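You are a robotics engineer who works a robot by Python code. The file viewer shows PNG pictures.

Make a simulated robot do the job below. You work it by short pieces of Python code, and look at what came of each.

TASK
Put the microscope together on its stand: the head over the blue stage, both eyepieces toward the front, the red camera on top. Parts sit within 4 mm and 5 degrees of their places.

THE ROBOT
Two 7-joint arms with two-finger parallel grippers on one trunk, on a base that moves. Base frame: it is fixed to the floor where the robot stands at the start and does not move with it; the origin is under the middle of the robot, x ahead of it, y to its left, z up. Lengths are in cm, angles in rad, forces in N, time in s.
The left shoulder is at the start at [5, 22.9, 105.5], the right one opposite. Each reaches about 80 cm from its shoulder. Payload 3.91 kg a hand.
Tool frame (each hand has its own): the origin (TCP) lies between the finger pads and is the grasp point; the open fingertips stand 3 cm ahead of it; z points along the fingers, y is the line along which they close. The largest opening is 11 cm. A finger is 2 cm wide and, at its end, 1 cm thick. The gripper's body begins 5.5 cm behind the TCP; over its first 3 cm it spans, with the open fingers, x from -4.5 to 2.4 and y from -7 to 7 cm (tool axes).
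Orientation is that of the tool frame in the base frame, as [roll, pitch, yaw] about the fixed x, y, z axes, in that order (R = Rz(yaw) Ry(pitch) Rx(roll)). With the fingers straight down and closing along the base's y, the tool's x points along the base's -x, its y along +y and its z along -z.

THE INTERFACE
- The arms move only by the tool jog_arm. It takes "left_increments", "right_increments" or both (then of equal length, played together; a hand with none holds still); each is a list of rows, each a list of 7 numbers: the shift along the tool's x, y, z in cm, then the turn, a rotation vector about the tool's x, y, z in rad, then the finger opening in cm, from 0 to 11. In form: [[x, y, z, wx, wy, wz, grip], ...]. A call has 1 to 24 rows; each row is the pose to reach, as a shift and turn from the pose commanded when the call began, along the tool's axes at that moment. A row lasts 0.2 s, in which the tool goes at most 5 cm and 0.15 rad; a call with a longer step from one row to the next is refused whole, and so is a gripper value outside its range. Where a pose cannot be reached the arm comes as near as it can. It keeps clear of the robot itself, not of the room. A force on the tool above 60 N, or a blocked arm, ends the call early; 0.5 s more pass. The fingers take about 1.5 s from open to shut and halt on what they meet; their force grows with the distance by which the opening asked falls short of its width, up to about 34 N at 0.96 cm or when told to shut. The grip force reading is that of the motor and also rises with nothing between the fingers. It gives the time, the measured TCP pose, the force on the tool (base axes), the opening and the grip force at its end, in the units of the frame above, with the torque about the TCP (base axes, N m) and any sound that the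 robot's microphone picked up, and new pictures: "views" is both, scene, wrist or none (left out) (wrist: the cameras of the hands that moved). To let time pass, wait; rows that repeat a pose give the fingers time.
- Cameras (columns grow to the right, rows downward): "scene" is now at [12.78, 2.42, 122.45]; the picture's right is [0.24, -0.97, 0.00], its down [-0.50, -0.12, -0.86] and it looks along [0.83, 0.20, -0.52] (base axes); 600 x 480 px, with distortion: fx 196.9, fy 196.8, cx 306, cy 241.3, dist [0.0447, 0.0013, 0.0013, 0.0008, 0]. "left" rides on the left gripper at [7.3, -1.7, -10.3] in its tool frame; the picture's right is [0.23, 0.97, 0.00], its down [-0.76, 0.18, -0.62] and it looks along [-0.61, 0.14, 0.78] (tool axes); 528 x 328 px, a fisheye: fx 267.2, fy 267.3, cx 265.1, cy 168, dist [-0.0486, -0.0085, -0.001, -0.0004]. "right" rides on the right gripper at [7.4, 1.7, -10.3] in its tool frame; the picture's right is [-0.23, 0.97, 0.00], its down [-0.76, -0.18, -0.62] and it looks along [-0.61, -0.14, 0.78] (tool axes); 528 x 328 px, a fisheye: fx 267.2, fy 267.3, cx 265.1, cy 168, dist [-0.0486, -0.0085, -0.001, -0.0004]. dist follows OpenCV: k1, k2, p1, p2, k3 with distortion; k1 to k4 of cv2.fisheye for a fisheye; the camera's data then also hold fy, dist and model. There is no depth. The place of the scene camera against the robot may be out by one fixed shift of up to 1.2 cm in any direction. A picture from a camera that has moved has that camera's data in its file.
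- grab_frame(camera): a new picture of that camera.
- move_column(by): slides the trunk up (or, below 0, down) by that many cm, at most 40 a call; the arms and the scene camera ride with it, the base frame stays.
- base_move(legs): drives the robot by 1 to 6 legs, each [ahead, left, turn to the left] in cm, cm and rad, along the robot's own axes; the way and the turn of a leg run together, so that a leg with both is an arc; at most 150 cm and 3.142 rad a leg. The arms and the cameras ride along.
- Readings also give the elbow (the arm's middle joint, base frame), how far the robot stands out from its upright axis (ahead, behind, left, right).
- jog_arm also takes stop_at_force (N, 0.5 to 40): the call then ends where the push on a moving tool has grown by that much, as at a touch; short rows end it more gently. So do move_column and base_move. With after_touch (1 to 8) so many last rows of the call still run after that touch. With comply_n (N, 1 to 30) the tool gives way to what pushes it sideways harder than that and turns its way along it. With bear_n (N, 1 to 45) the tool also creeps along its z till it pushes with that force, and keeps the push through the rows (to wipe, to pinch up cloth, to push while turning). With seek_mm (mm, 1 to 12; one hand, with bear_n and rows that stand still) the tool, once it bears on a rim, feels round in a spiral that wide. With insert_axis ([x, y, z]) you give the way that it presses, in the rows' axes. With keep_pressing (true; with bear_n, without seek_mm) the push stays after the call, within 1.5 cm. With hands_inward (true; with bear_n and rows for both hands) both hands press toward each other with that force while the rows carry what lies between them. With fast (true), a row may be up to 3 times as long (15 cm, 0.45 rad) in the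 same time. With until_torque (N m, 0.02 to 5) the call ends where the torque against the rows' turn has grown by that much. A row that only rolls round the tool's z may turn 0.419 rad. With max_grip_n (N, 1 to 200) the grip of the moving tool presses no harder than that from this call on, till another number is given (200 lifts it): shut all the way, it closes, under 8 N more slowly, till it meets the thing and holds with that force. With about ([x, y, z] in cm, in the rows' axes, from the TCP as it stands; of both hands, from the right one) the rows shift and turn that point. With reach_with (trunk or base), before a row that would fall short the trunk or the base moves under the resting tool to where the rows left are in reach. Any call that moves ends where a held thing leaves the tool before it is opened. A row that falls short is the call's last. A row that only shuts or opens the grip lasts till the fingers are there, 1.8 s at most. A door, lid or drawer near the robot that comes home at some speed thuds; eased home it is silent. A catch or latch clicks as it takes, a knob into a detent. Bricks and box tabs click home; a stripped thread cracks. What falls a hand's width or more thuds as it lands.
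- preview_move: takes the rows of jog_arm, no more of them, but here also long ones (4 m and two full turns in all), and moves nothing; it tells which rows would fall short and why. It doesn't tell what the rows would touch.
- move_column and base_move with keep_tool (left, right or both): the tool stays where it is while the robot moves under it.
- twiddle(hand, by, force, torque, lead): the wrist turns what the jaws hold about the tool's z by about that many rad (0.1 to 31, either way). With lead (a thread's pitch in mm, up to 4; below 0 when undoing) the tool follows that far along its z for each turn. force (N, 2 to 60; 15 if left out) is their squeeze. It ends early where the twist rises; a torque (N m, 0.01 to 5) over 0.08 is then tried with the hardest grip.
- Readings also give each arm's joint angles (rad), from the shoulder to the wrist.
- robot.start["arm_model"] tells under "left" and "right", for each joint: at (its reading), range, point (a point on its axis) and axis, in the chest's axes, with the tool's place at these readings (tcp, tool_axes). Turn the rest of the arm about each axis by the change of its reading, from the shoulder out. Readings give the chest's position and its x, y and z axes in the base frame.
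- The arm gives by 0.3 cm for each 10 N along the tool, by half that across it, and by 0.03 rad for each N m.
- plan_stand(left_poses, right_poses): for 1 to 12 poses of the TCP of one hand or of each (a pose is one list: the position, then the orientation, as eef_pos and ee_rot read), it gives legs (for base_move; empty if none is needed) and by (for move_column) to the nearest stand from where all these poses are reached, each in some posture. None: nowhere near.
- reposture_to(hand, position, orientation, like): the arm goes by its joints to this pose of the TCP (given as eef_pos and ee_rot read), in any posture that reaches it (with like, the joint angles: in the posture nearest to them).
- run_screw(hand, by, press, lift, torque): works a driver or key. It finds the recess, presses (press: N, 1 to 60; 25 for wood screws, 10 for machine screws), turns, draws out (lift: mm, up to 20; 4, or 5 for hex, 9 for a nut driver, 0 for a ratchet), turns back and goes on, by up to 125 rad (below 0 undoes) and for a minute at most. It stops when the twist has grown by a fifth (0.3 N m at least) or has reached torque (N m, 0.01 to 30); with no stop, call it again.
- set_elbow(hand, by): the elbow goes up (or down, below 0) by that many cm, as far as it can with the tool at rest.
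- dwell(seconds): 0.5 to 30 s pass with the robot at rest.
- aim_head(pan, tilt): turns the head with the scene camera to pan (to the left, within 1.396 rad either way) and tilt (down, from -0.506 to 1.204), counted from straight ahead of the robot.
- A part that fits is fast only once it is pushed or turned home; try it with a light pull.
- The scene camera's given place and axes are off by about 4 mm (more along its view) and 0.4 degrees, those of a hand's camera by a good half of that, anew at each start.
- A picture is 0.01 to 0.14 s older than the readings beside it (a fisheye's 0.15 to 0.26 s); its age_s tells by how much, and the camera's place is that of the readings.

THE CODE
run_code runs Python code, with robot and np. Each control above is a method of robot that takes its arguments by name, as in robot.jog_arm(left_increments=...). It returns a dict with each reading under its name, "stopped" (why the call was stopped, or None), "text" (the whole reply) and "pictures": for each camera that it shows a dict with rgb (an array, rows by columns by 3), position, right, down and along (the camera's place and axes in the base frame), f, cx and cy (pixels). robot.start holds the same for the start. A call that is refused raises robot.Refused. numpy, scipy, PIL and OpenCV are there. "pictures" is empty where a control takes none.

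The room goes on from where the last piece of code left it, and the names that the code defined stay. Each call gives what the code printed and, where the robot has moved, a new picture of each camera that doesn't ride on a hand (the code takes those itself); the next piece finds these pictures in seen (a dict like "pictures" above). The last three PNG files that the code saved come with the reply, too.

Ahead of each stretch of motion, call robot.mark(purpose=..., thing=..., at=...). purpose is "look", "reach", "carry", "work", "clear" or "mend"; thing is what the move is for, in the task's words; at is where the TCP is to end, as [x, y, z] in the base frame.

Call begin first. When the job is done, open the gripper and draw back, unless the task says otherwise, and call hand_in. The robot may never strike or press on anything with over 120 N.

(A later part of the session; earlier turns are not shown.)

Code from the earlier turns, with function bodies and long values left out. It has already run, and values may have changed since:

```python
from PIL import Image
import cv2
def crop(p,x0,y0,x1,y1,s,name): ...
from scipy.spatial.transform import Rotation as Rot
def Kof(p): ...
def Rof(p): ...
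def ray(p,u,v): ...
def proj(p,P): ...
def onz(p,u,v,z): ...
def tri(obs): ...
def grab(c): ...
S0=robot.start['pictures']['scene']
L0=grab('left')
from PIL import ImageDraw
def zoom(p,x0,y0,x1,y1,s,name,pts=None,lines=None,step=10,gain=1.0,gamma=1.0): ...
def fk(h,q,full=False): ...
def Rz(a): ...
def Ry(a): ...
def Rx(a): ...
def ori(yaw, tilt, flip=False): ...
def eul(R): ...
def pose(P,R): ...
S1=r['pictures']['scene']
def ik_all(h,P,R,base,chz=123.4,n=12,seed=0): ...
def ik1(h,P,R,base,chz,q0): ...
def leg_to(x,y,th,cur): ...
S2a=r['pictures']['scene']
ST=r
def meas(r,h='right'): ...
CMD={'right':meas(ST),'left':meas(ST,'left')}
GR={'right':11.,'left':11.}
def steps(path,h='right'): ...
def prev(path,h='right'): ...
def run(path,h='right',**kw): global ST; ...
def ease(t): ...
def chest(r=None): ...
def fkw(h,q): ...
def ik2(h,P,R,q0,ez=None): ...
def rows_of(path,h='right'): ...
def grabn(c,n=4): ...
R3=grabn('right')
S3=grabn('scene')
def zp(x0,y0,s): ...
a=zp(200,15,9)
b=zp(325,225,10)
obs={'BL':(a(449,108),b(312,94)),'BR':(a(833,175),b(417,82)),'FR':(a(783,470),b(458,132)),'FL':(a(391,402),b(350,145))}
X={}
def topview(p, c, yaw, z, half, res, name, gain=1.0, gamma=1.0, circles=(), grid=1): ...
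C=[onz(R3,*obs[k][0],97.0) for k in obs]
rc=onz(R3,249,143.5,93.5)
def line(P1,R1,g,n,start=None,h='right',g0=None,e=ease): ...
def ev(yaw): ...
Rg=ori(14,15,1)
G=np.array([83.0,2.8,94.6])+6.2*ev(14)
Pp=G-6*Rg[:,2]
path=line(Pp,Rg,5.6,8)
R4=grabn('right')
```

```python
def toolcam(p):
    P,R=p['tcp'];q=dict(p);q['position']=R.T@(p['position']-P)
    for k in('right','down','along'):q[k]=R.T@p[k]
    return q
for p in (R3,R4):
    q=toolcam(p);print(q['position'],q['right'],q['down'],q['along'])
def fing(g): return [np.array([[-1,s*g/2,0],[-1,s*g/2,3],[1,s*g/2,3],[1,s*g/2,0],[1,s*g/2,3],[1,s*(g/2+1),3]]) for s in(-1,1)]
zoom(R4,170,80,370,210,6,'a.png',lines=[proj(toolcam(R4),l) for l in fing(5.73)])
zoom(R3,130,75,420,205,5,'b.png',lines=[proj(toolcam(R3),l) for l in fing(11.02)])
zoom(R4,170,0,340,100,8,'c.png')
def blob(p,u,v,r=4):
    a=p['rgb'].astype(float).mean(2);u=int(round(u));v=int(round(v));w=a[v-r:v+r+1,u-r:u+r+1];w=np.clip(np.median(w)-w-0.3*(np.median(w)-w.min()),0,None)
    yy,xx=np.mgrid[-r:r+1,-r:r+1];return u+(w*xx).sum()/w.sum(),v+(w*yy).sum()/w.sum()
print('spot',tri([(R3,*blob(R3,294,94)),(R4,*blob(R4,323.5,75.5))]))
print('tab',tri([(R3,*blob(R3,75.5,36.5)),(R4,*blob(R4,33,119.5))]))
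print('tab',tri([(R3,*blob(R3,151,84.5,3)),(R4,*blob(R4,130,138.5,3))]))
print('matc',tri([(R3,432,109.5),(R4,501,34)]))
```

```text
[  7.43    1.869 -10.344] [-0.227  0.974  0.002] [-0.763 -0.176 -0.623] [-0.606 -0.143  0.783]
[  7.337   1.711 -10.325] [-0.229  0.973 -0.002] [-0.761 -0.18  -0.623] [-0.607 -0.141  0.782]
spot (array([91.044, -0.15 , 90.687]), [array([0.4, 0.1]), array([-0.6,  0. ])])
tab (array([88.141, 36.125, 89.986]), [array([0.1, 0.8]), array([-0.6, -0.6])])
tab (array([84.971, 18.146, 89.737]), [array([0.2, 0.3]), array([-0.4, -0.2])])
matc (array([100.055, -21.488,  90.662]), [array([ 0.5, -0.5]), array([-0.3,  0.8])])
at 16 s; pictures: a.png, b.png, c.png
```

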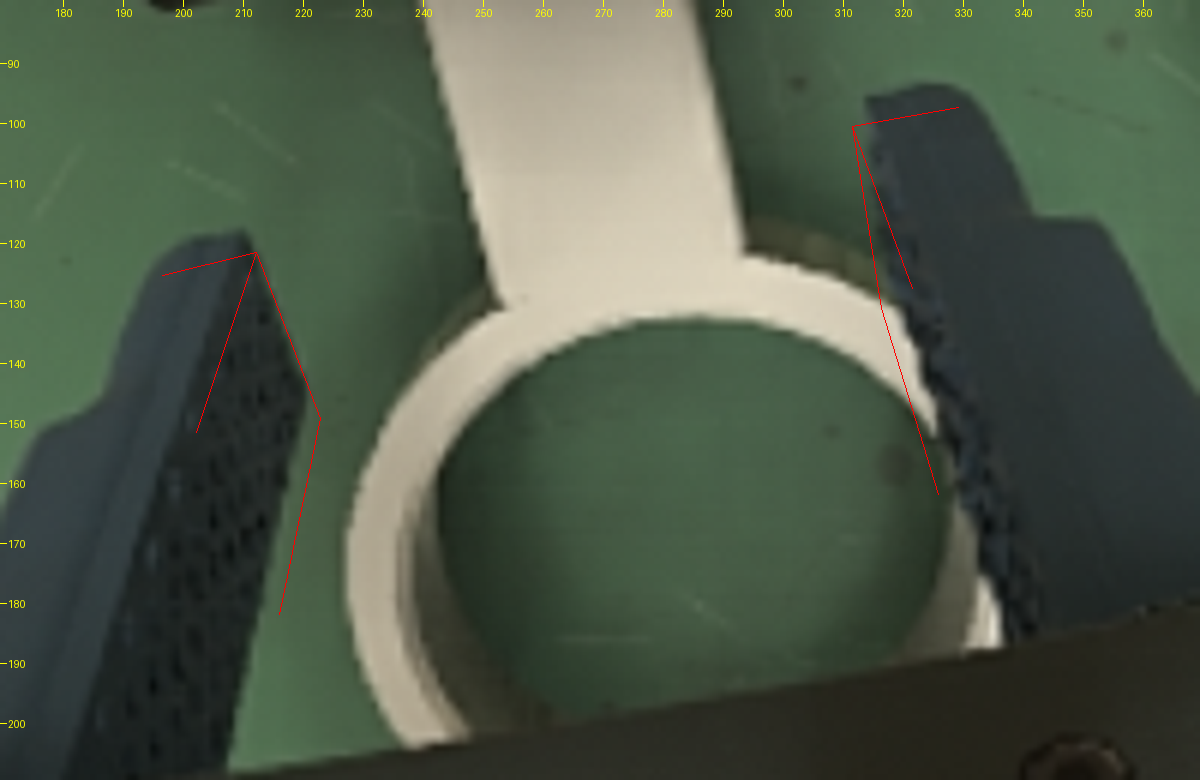

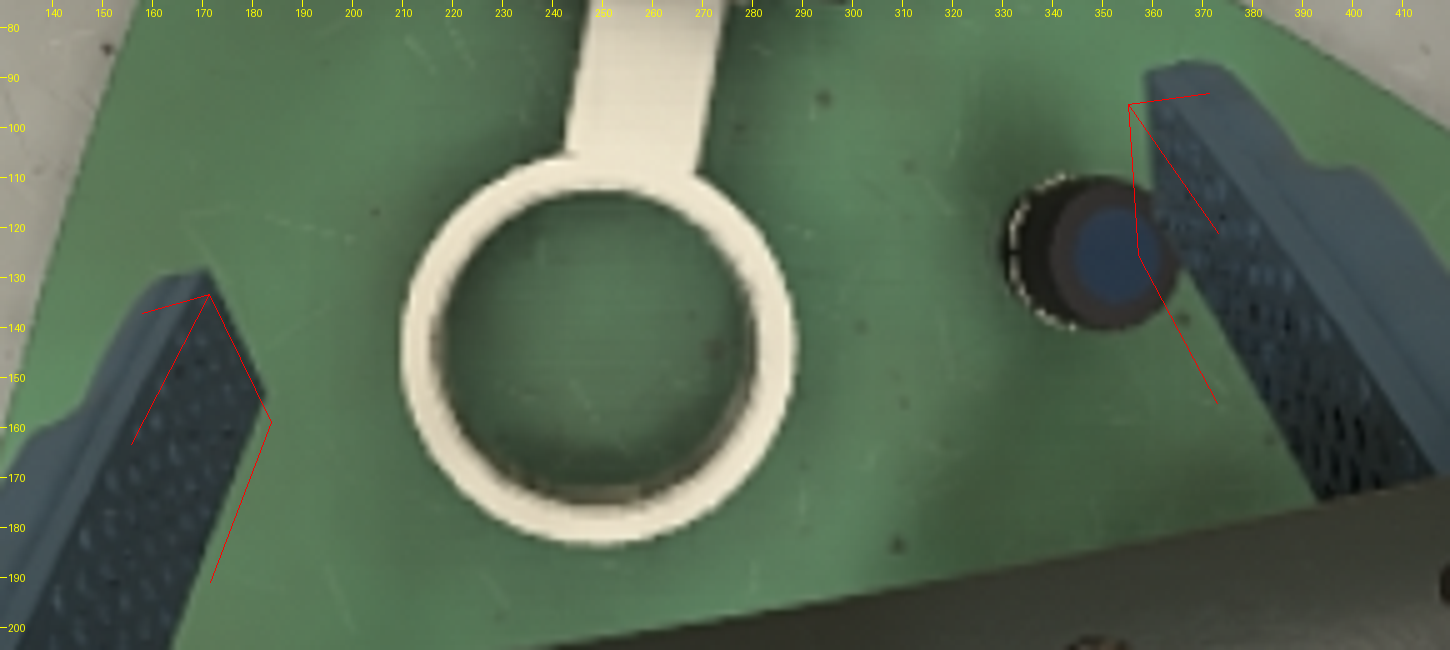

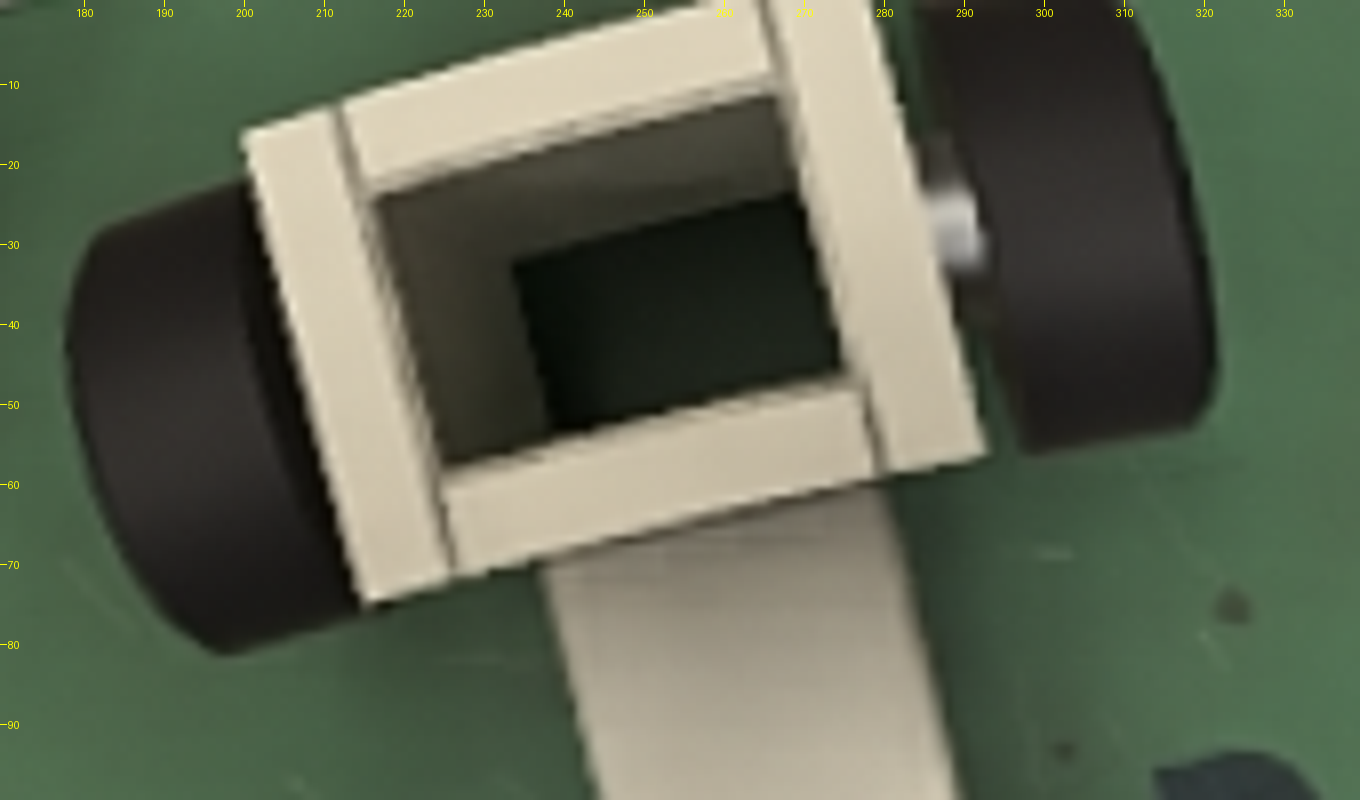

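```python
CT=np.array([7.38,1.74,-10.32]);CR=Rot.from_matrix(np.array([[-0.228,0.9736,0.0],[-0.762,-0.178,-0.623],[-0.6065,-0.142,0.7823]])).as_matrix()
def fuse(p):
    # tool pose from the TCP reading and the camera reading (independent noise)
    P,R=p['tcp'];Rc=Rot.from_matrix(Rof(p).T@CR).as_matrix()
    Rm=Rot.from_matrix([R,Rc]).mean().as_matrix();Pc=p['position']-Rm@CT
    return (P+Pc)/2,Rm
def camat(p,P,R,cal=np.zeros(6)):
    q=dict(p);q['position']=P+R@(CT+cal[:3]);M=(R@Rot.from_rotvec(cal[3:]).as_matrix()@CR.T).T
    q['right'],q['down'],q['along']=M;return q
CAL=np.zeros(6)
def fx(p): return camat(p,*fuse(p),CAL)
a=zp(200,15,9);c=zp(170,0,8);d=zp(170,80,6)
OB={'hBL':[('R3',a(449,108)),('R4',c(241,131))],'hFL':[('R3',a(391,402)),('R4',c(364,605))],'hFR':[('R3',a(783,470)),('R4',c(986,454))],
'nL':[('R3',a(386,818)),('R4',d(500,307))],'nR':[('R3',a(622,850)),('R4',d(745,254))],
'spot':[('R3',blob(R3,294,94)),('R4',blob(R4,323.5,75.5))],'t1':[('R3',blob(R3,75.5,36.5)),('R4',blob(R4,33,119.5))],'t2':[('R3',blob(R3,151,84.5,3)),('R4',blob(R4,130,138.5,3))]}
V={'R3':R3,'R4':R4}
for k,o in OB.items(): print(k,*tri([(fx(V[n]),*uv) for n,uv in o]))
topview(fx(R4),np.array([83,2.8,0])+5*ev(14),14,93.2,8,60,'a.png')
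topview(fx(R4),np.array([83,2.8,0])+11*ev(14),14,96.7,5,90,'b.png')
```

```text
hBL [95.14   8.253 96.547] [array([0., 0.]), array([-0., -0.])]
hFL [91.293  7.247 96.605] [array([0.1, 0.2]), array([-0.3, -0.2])]
hFR [92.495  2.651 96.484] [array([0.2, 0.1]), array([-0.5, -0.1])]
nL [86.785  5.302 93.019] [array([0.3, 0.2]), array([-0.5, -0.1])]
nR [87.64   2.273 93.191] [array([0.4, 0.2]), array([-0.7, -0.1])]
spot [91.057 -0.199 90.263] [array([0.4, 0.1]), array([-0.7,  0. ])]
t1 [88.141 36.063 90.043] [array([0.1, 0.6]), array([-0.5, -0.5])]
t2 [84.951 18.203 89.641] [array([0.1, 0.2]), array([-0.2, -0.1])]
at 16 s; pictures: a.png, b.png
```

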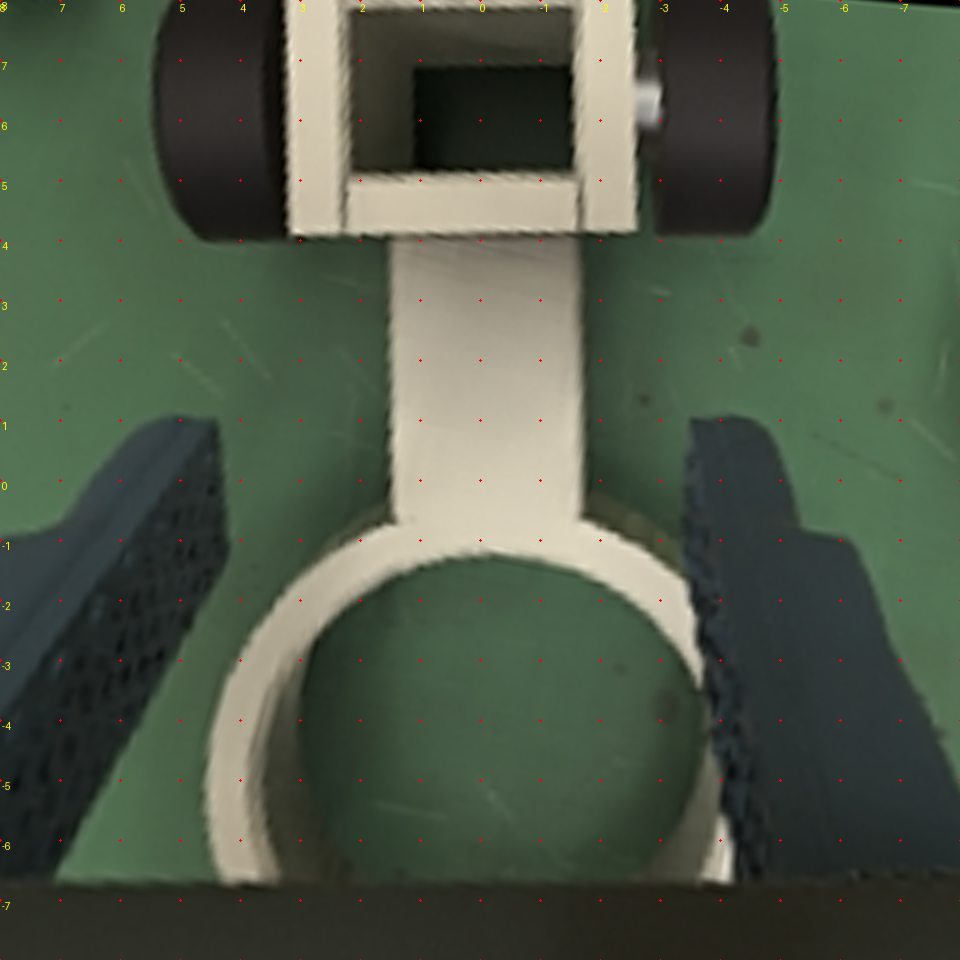

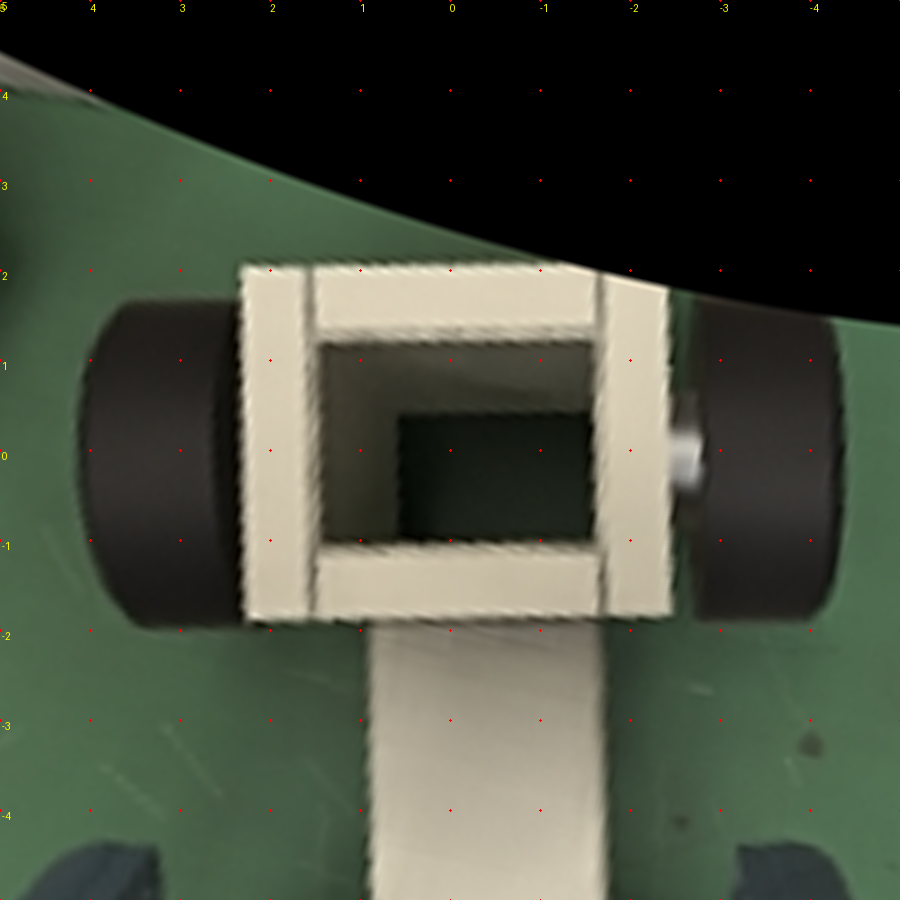

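```python
Rg=ori(14.6,15,1);G=np.array([83.04,2.68,94.3])+6.45*ev(14.6)-np.array([0.12,-0.03,0.15])
path=line(G,Rg,5.0,6)+[(G,Rg,0.)]
r=run(path);R5=grabn('right');V['R5']=R5;zoom(R5,0,0,528,328,2.5,'a.png',step=20)
z8=zp(200,200,8)
print('post top',tri([(S3,*z8(382,80)),(S0,231,149),(S1,215.5,100),(S2a,559,168.5)]))
for u,v in [z8(243,583),z8(637,575),z8(596,918),z8(95,928),z8(450,538)]: print(onz(S3,u,v,92.2))
zoom(S2a,380,150,590,320,6,'b.png')
```

```text
stopped: None | meas-cmd [ 0.058 -0.166  0.23 ] [ 0.088  0.011 -0.195]
time: 18.3
right_eef_pos: [89.22, 4.17, 94.38]
right_ee_rot: [-3.14, -0.262, 0.251]
right_contact_force: [-0.3, 0.2, 0.5]
right_ft_torque: [0.0, -0.03, 0.0]
right_finger_gap: 3.17
right_grasp_force: 33.8
right_joint angles: [2.421, 1.957, -2.365, 1.335, -1.906, 1.265, 0.209]
right_elbow: [56.82, -8.15, 114.7]
right joints allow a turn about the tool's z of: [2.967, -3.142]
robot x, y, heading: [14.72, 22.39, 0.945]
chest position: [14.84, 22.84, 123.52]
post top (array([ 80.188,  45.751, 114.023]), [array([-0.2,  0.6]), array([0.3, 0.8]), array([-0.5,  0.1]), array([ 4.1, -1.8])])
[76.063 54.204 92.2  ]
[77.206 37.272 92.2  ]
[60.13 35.98 92.2 ]
[59.205 52.994 92.2  ]
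[79.266 46.036 92.2  ]
at 18 s; pictures: scene, a.png, b.png
```

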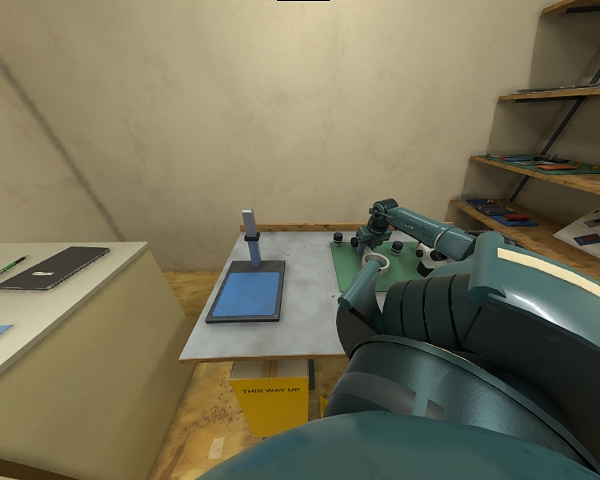

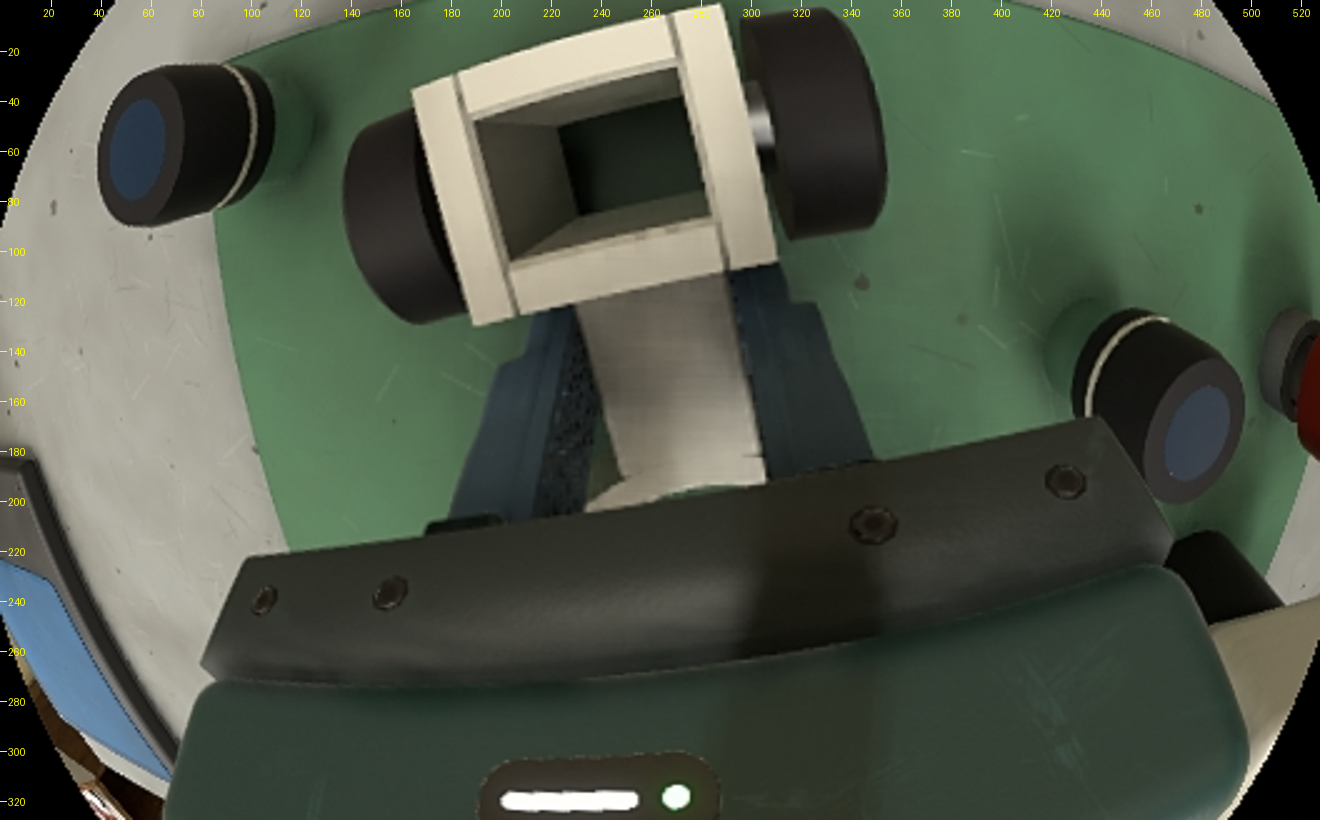

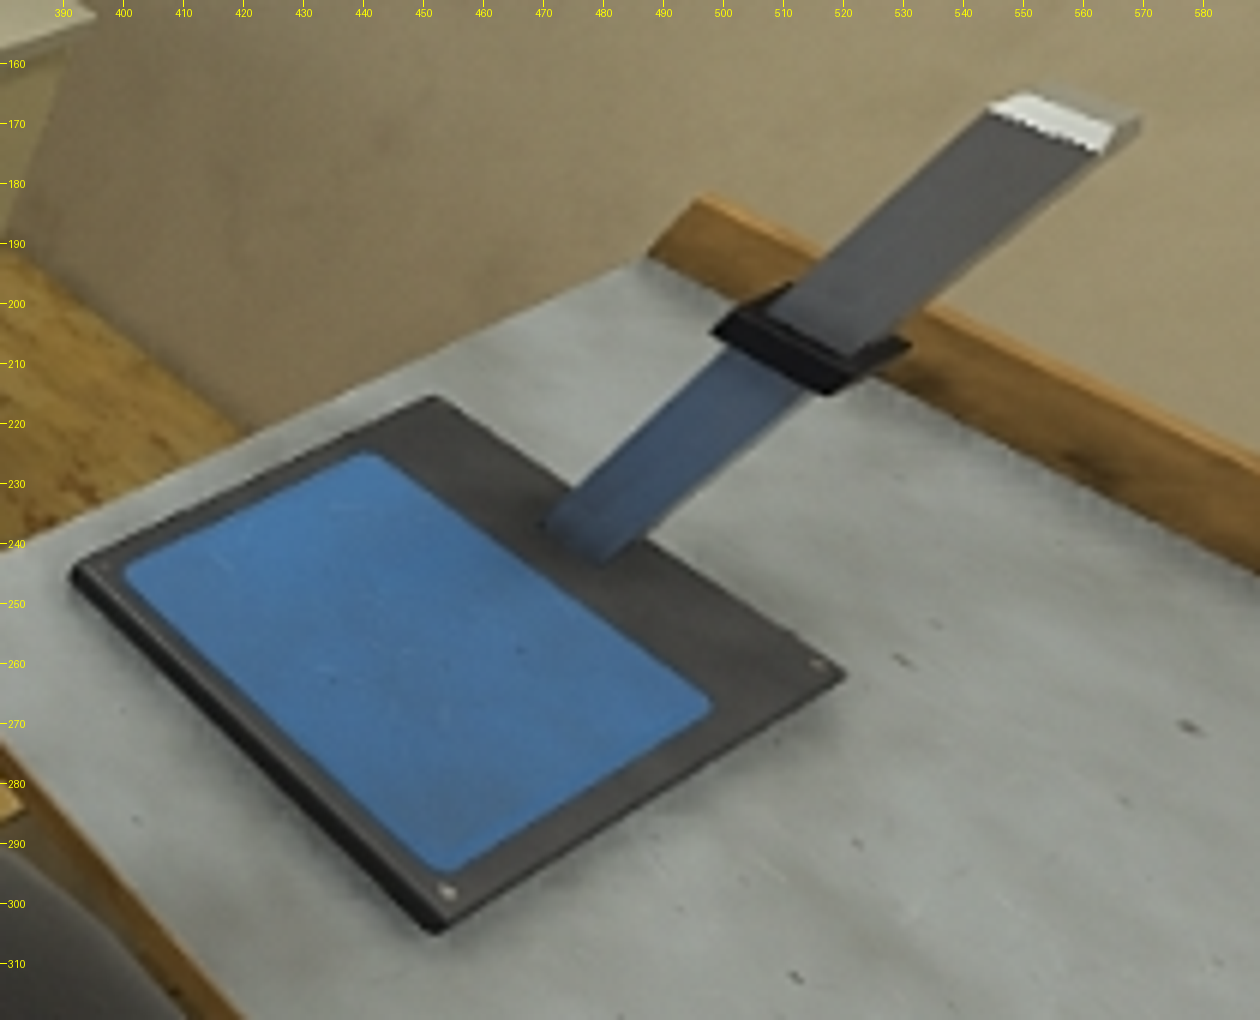

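```python
from scipy.special import comb
def bez(ctrl,R1,g,n,h='right',start=None,g0=None,rs=(0,1),gs=(0,0.8),e=None):
    Pa,Ra=start if start is not None else CMD[h];g0=GR[h] if g0 is None else g0
    C=np.array([Pa]+[np.array(c,float) for c in ctrl]);m=len(C)-1
    tt=np.linspace(0,1,400);B=np.array([comb(m,k)*tt**k*(1-tt)**(m-k) for k in range(m+1)]).T@C
    L=np.r_[0,np.cumsum(np.linalg.norm(np.diff(B,axis=0),axis=1))];L/=L[-1]
    w=Rot.from_matrix(Ra.T@R1).as_rotvec();out=[];e=e or ease
    for i in range(1,n+1):
        t=i/n;s=e(t);P=np.array([np.interp(s,L,B[:,k]) for k in range(3)])
        u=np.clip((t-rs[0])/(rs[1]-rs[0]),0,1);u=0.5*u+0.5*ease(u);v=np.clip((t-gs[0])/(gs[1]-gs[0]),0,1)
        out.append((P,Ra@Rot.from_rotvec(w*u).as_matrix(),g0+(g-g0)*v))
    return out
Rp=ori(3.8,15,1);E=np.array([76.2,35.5,120.2])
path=bez([G+[0,0,14],[78,20,119],E],Rp,0.,18,rs=(0.2,1))
t=robot.preview_move(right_increments=rows_of(path))['text'];print(t,steps(path))
if t.startswith('every'):
    robot.mark(purpose='carry',thing='microscope head holder',at=[75.6,45.8,109.3])
    r=run(path);R6=grabn('right');V['R6']=R6;S6=grabn('scene');zoom(R6,0,0,528,328,2.5,'a.png',step=20)
```

```text
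every row is in reach (np.float64(3.84696122437692), 0.016329635811121762)
stopped: None | meas-cmd [ 0.11 -0.33  0.21] [-0.016 -0.242  0.145]
time: 23.0
right_eef_pos: [76.31, 35.17, 120.41]
right_ee_rot: [3.141, -0.266, 0.069]
right_contact_force: [-0.1, -0.5, -6.7]
right_ft_torque: [0.0, 0.06, -0.01]
right_finger_gap: 3.17
right_grasp_force: 34.1
right_joint angles: [2.334, 1.15, -2.061, 1.677, -1.518, 1.696, 1.316]
right_elbow: [64.99, 6.3, 132.74]
right joints allow a turn about the tool's z of: [1.571, -4.189]
robot x, y, heading: [14.72, 22.38, 0.945]
chest position: [15.01, 22.75, 123.43]
at 23 s; pictures: scene, a.png
```

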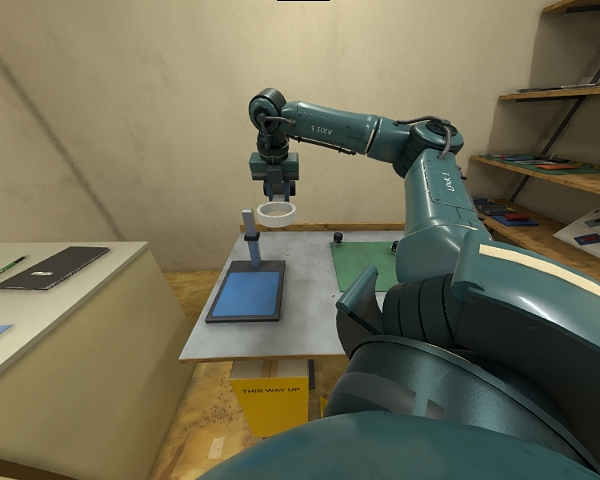

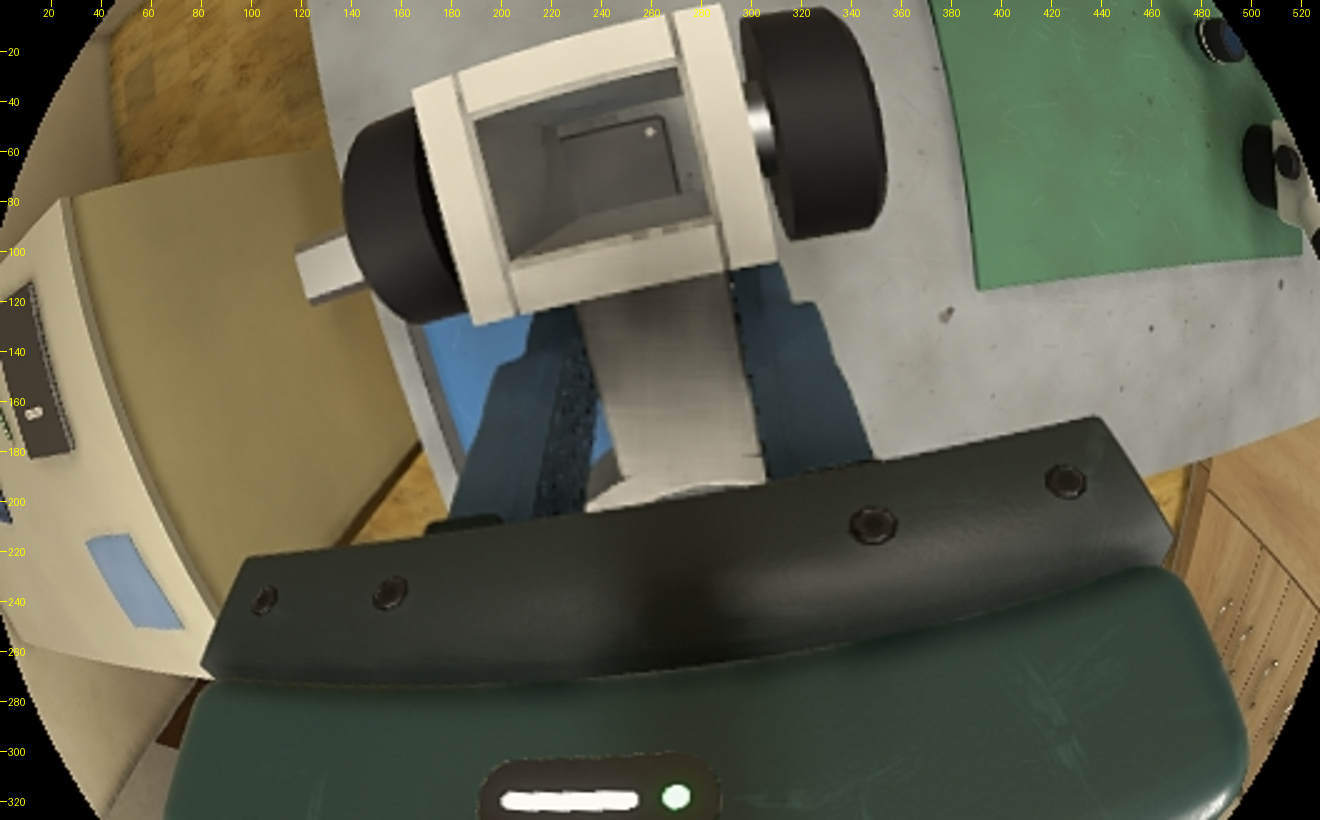

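```python
zoom(R6,105,80,165,135,16,'a.png',step=5)
zoom(R5,155,0,320,135,8,'b.png',gamma=0.7)
zoom(S6,230,170,310,250,12,'c.png',step=5)
```

```text
at 23 s; pictures: a.png, b.png, c.png
```

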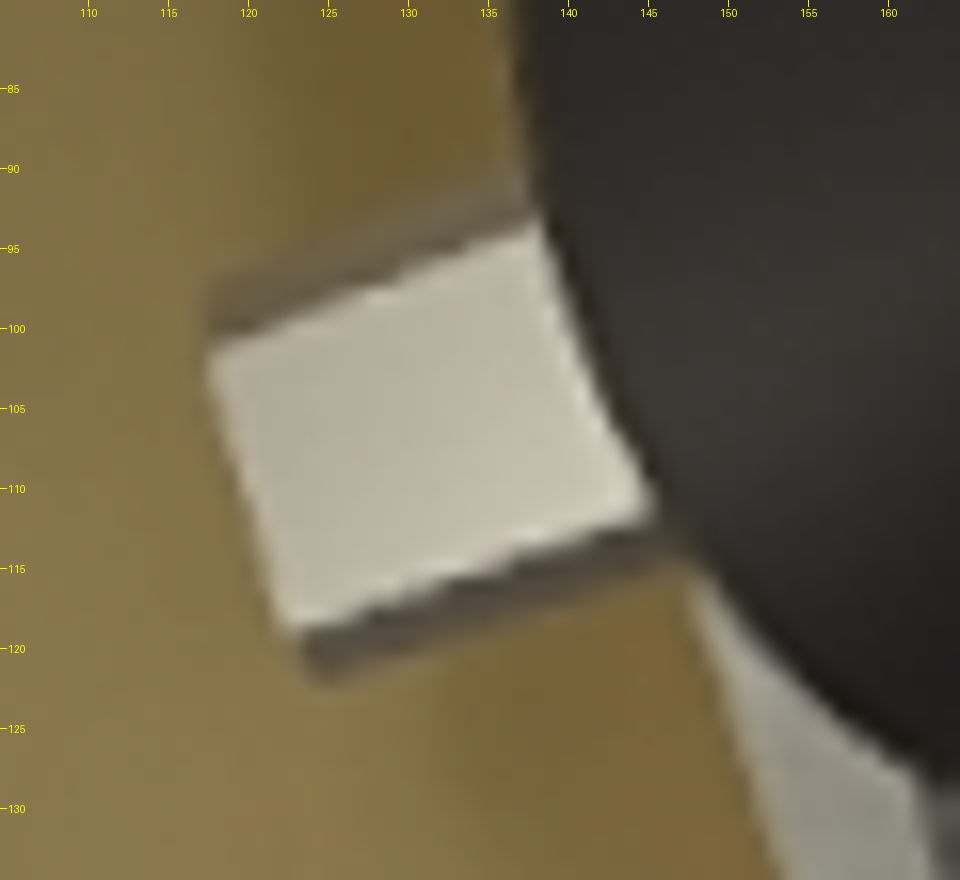

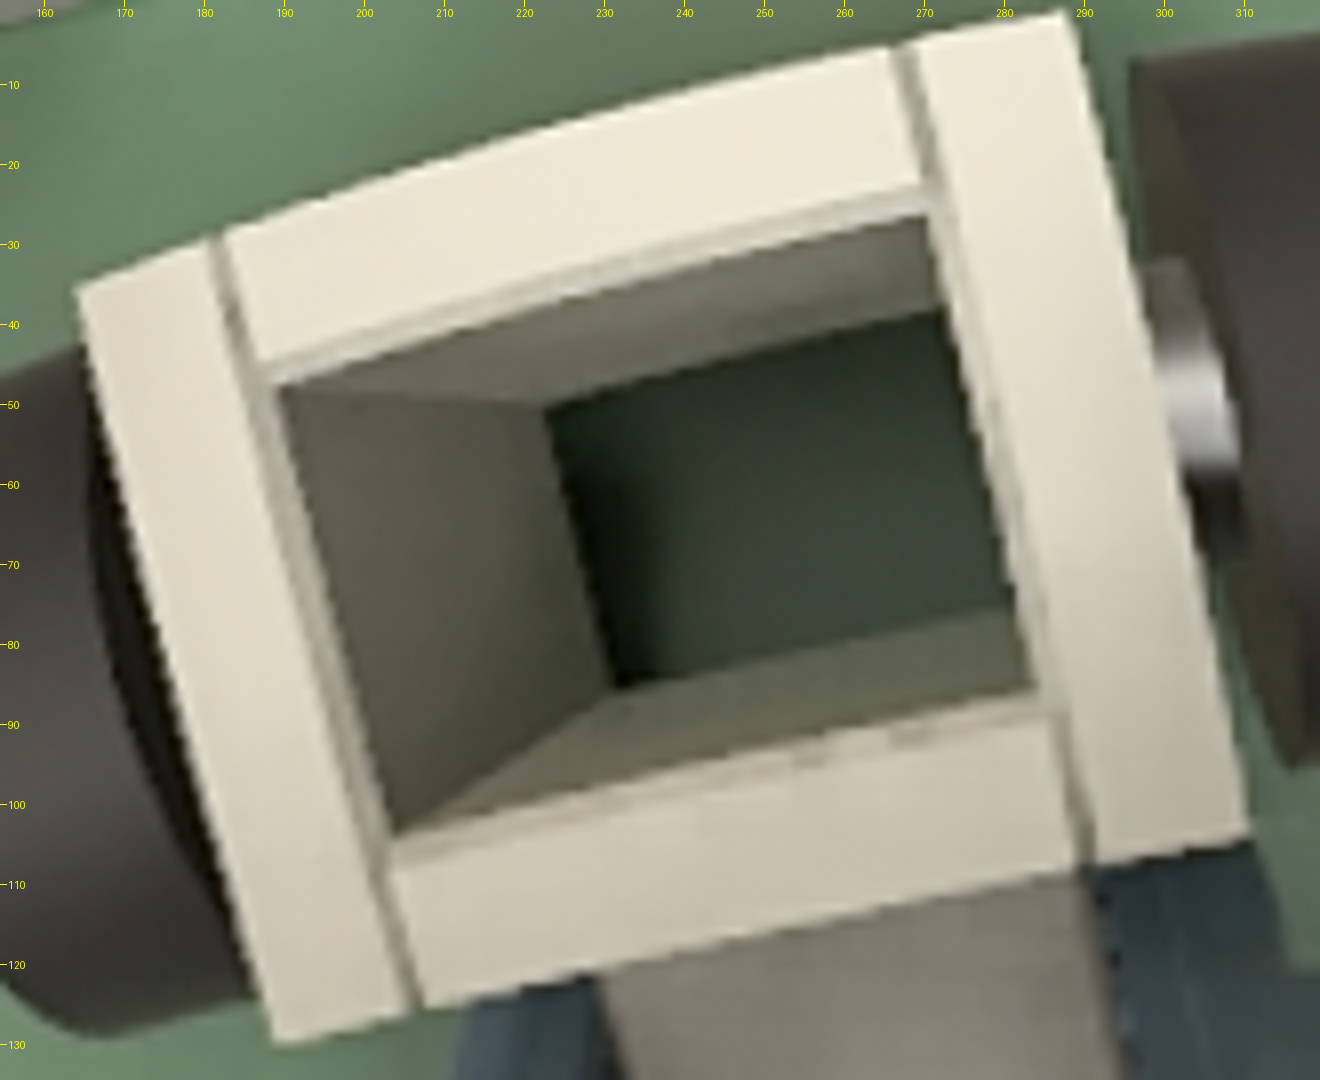

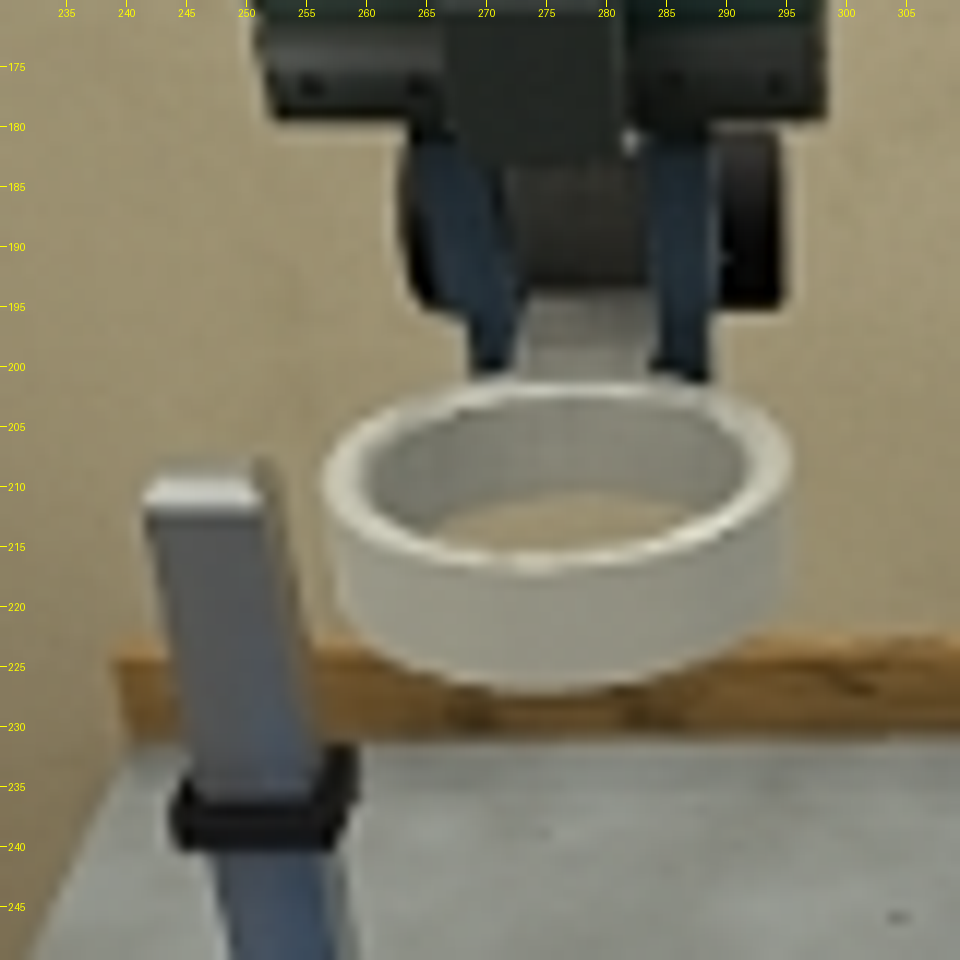

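```python
a=zp(105,80,16);b=zp(155,0,8)
P5,Q5=fuse(R5);f5=fx(R5);Y=Rz(np.radians(14.5))
print('mat spot',tri([(fx(R3),*blob(R3,294,94)),(fx(R4),*blob(R4,323.5,75.5)),(f5,*blob(R5,344.5,112.7,6))]))
print('hBL',tri([(fx(V[n]),*uv) for n,uv in OB['hBL']]+[(f5,*b(74,288))]))
for n,uv,z in [('oBL',b(74,288),96.6),('oBR',b(1069,6),96.6),('oFR',b(1254,836),96.6),('oFL',b(275,1045),96.6),('iBL',b(277,386),96.5),('iBR',b(926,214),96.5),('iFR',b(1033,690),96.5),('iFL',b(393,836),96.5),('bBL',b(544,409),90.8),('bFL',b(616,691),90.8),('bB',b(944,308),90.8),('bF',b(1010,604),90.8)]:
    print(n,Y.T@(onz(f5,*uv,z)-P5))
f6=fx(R6)
for z in (113.5,114):
    print(z,[onz(f6,*a(*q),z)[:2] for q in [(208,352),(285,636),(535,222),(650,515)]])
```

```text
mat spot (array([91.024, -0.166, 90.799]), [array([ 0.9, -0.1]), array([-0.1,  0.8]), array([-1.5, -0.4])])
hBL (array([95.119,  8.24 , 96.481]), [array([0. , 0.4]), array([0.5, 0.4]), array([-1.4, -1.5])])
oBL [6.556 2.34  2.213]
oBR [ 6.561 -2.476  2.213]
oFR [ 2.563 -2.465  2.213]
oFL [2.581 2.354 2.213]
iBL [5.722 1.483 2.113]
iBR [ 5.703 -1.627  2.113]
iFR [ 3.41  -1.609  2.113]
iFL [3.423 1.492 2.113]
bBL [ 5.671  1.448 -3.587]
bFL [ 3.464  1.44  -3.587]
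bB [ 5.703 -1.516 -3.587]
bF [ 3.453 -1.494 -3.587]
113.5 [array([80.438, 47.463]), array([78.844, 47.403]), array([80.58 , 45.227]), array([78.966, 44.94 ])]
114 [array([80.45 , 47.101]), array([78.898, 47.043]), array([80.588, 44.924]), array([79.018, 44.645])]
at 23 s; pictures: none, as the robot has not moved
```

```python
print(fuse(R6)[0]-R6['cmd'][0],fuse(R5)[0]-R5['cmd'][0],fuse(R4)[0]-R4['cmd'][0],fuse(R3)[0]-R3['cmd'][0])
E2=np.array([75.17,45.81,118.8])-np.array([0.1,-0.2,0.2])
path=bez([[75.2,44,120.2],E2],Rp,0.,8)
r=run(path);R7=grabn('right');V['R7']=R7;S7=grabn('scene');zoom(R7,155,0,320,135,8,'a.png',gamma=0.7);zoom(S7,205,170,285,250,12,'b.png',step=5)
```

```text
[ 0.183 -0.24   0.206] [ 0.11  -0.122  0.237] [ 0.125 -0.019  0.172] [ 0.189 -0.135  0.243]
stopped: None | meas-cmd [-0.03 -0.15  0.  ] [-0.017 -0.242  0.087]
time: 25.1
right_eef_pos: [75.04, 45.86, 118.6]
right_ee_rot: [3.141, -0.266, 0.068]
right_contact_force: [0.1, 0.5, -5.8]
right_ft_torque: [0.01, 0.05, 0.0]
right_finger_gap: 3.17
right_grasp_force: 33.9
right_joint angles: [2.149, 0.84, -2.016, 1.443, -1.463, 1.58, 1.395]
right_elbow: [65.3, 16.02, 134.58]
right joints allow a turn about the tool's z of: [1.571, -4.363]
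robot x, y, heading: [14.72, 22.38, 0.945]
chest position: [15.01, 22.77, 123.43]
at 25 s; pictures: scene, a.png, b.png
```

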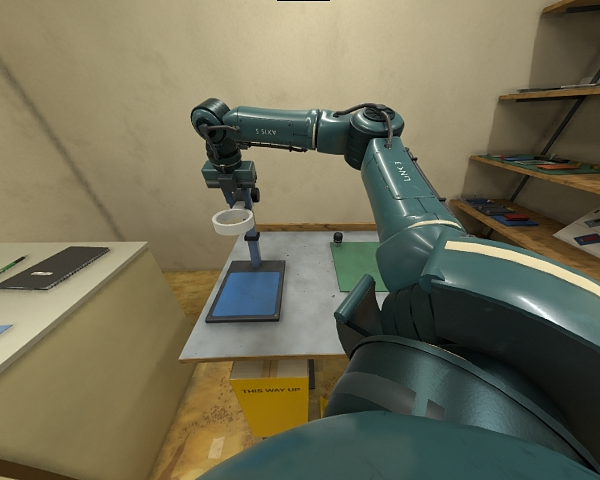

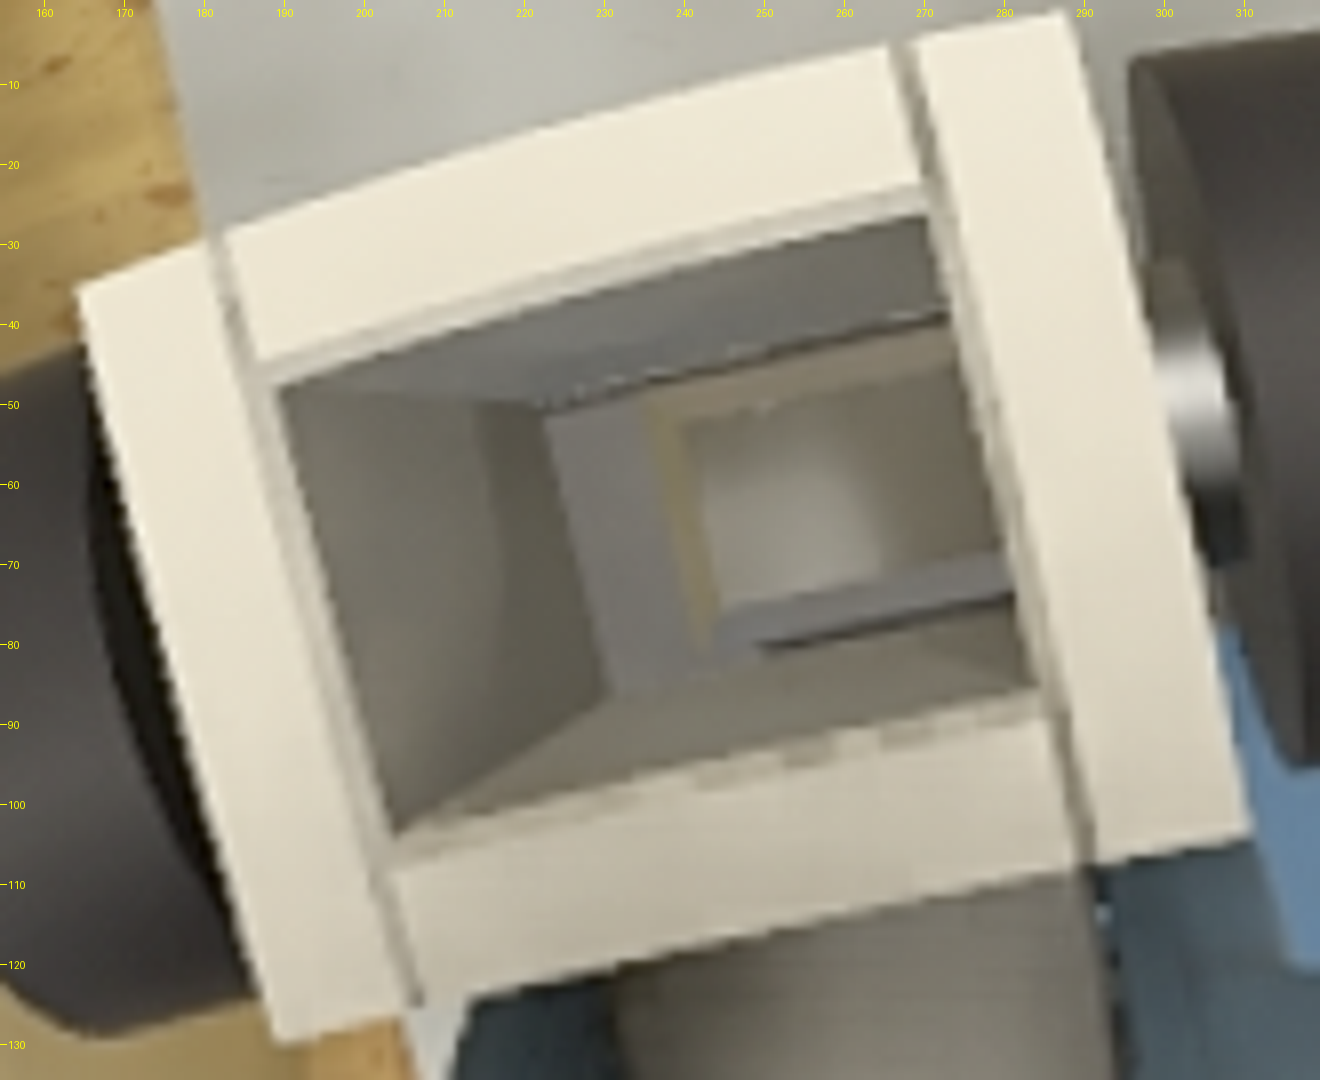

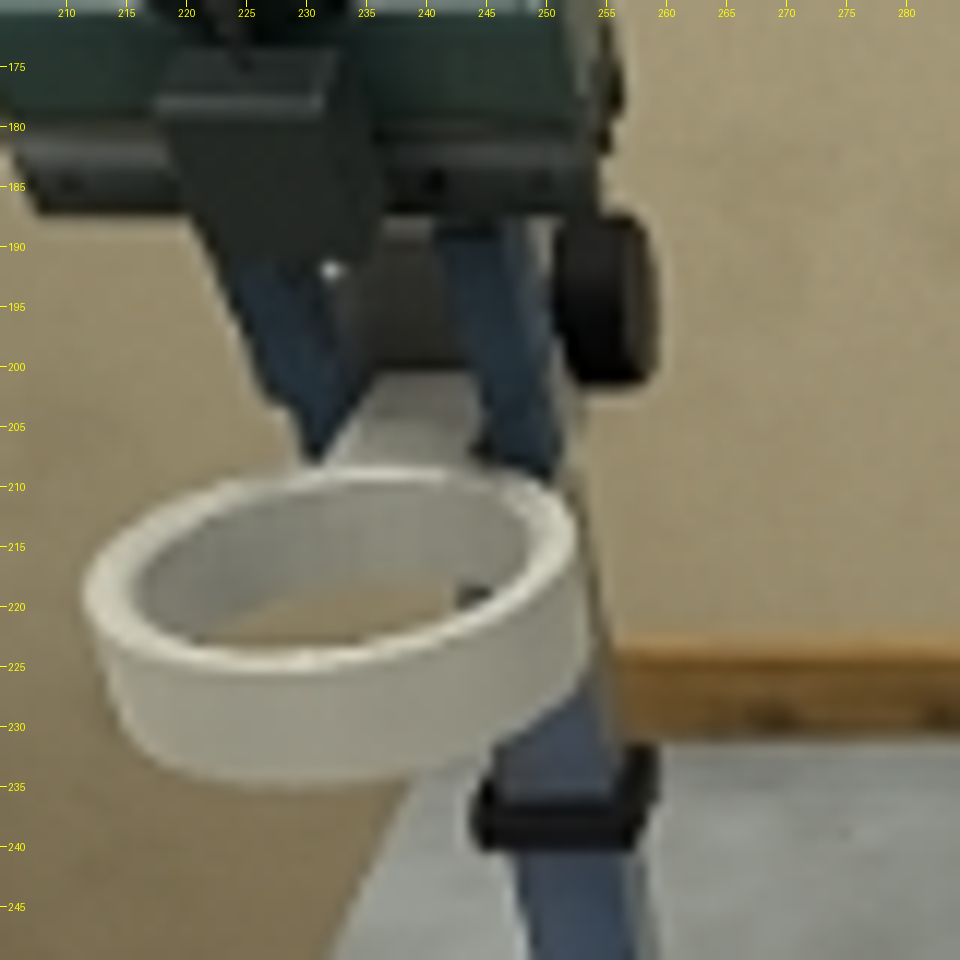

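```python
f7=fx(R7);P7,Q7=fuse(R7);print(P7-R7['cmd'][0])
A1,e1=tri([(f6,*a(208,352)),(f7,*b(680,425))]);A2,e2=tri([(f6,*a(285,636)),(f7,*b(722,612))]);print(A1,e1,A2,e2)
zt=(A1[2]+A2[2])/2
Hh=Q7@Q5.T@Y  # holder axes now
hc=P7+Hh@np.array([4.565,-0.065,-3.7]);print('hole bottom centre',hc,np.degrees(eul(Hh)))
topview(f7,hc,3.8,zt,3,160,'a.png',gamma=0.7)
topview(f7,hc,3.8,92.0,20,28,'b.png',grid=2)
for q,z in [((680,425),zt),((722,612),zt),((952,358),zt),((1000,550),zt),((640,397),zt-.3),((700,658),zt-.3),((945,322),zt-.3),((1010,588),zt-.3)]: print(Rz(np.radians(3.8)).T@(onz(f7,*b(*q),z)-hc))
```

```text
[ 0.107 -0.14   0.082]
[ 80.462  46.85  114.348] [array([-0., -0.]), array([0. , 0.1])] [ 78.951  46.768 114.382] [array([-0. , -0.1]), array([0. , 0.2])]
hole bottom centre [ 79.749  46.111 114.998] [-0.185 -0.198  3.99 ]
[ 0.763  0.688 -0.633]
[-0.743  0.711 -0.633]
[ 0.808 -1.409 -0.633]
[-0.729 -1.437 -0.633]
[ 1.08   0.98  -0.933]
[-1.071  1.006 -0.933]
[ 1.119 -1.416 -0.933]
[-1.048 -1.445 -0.933]
at 25 s; pictures: a.png, b.png
```

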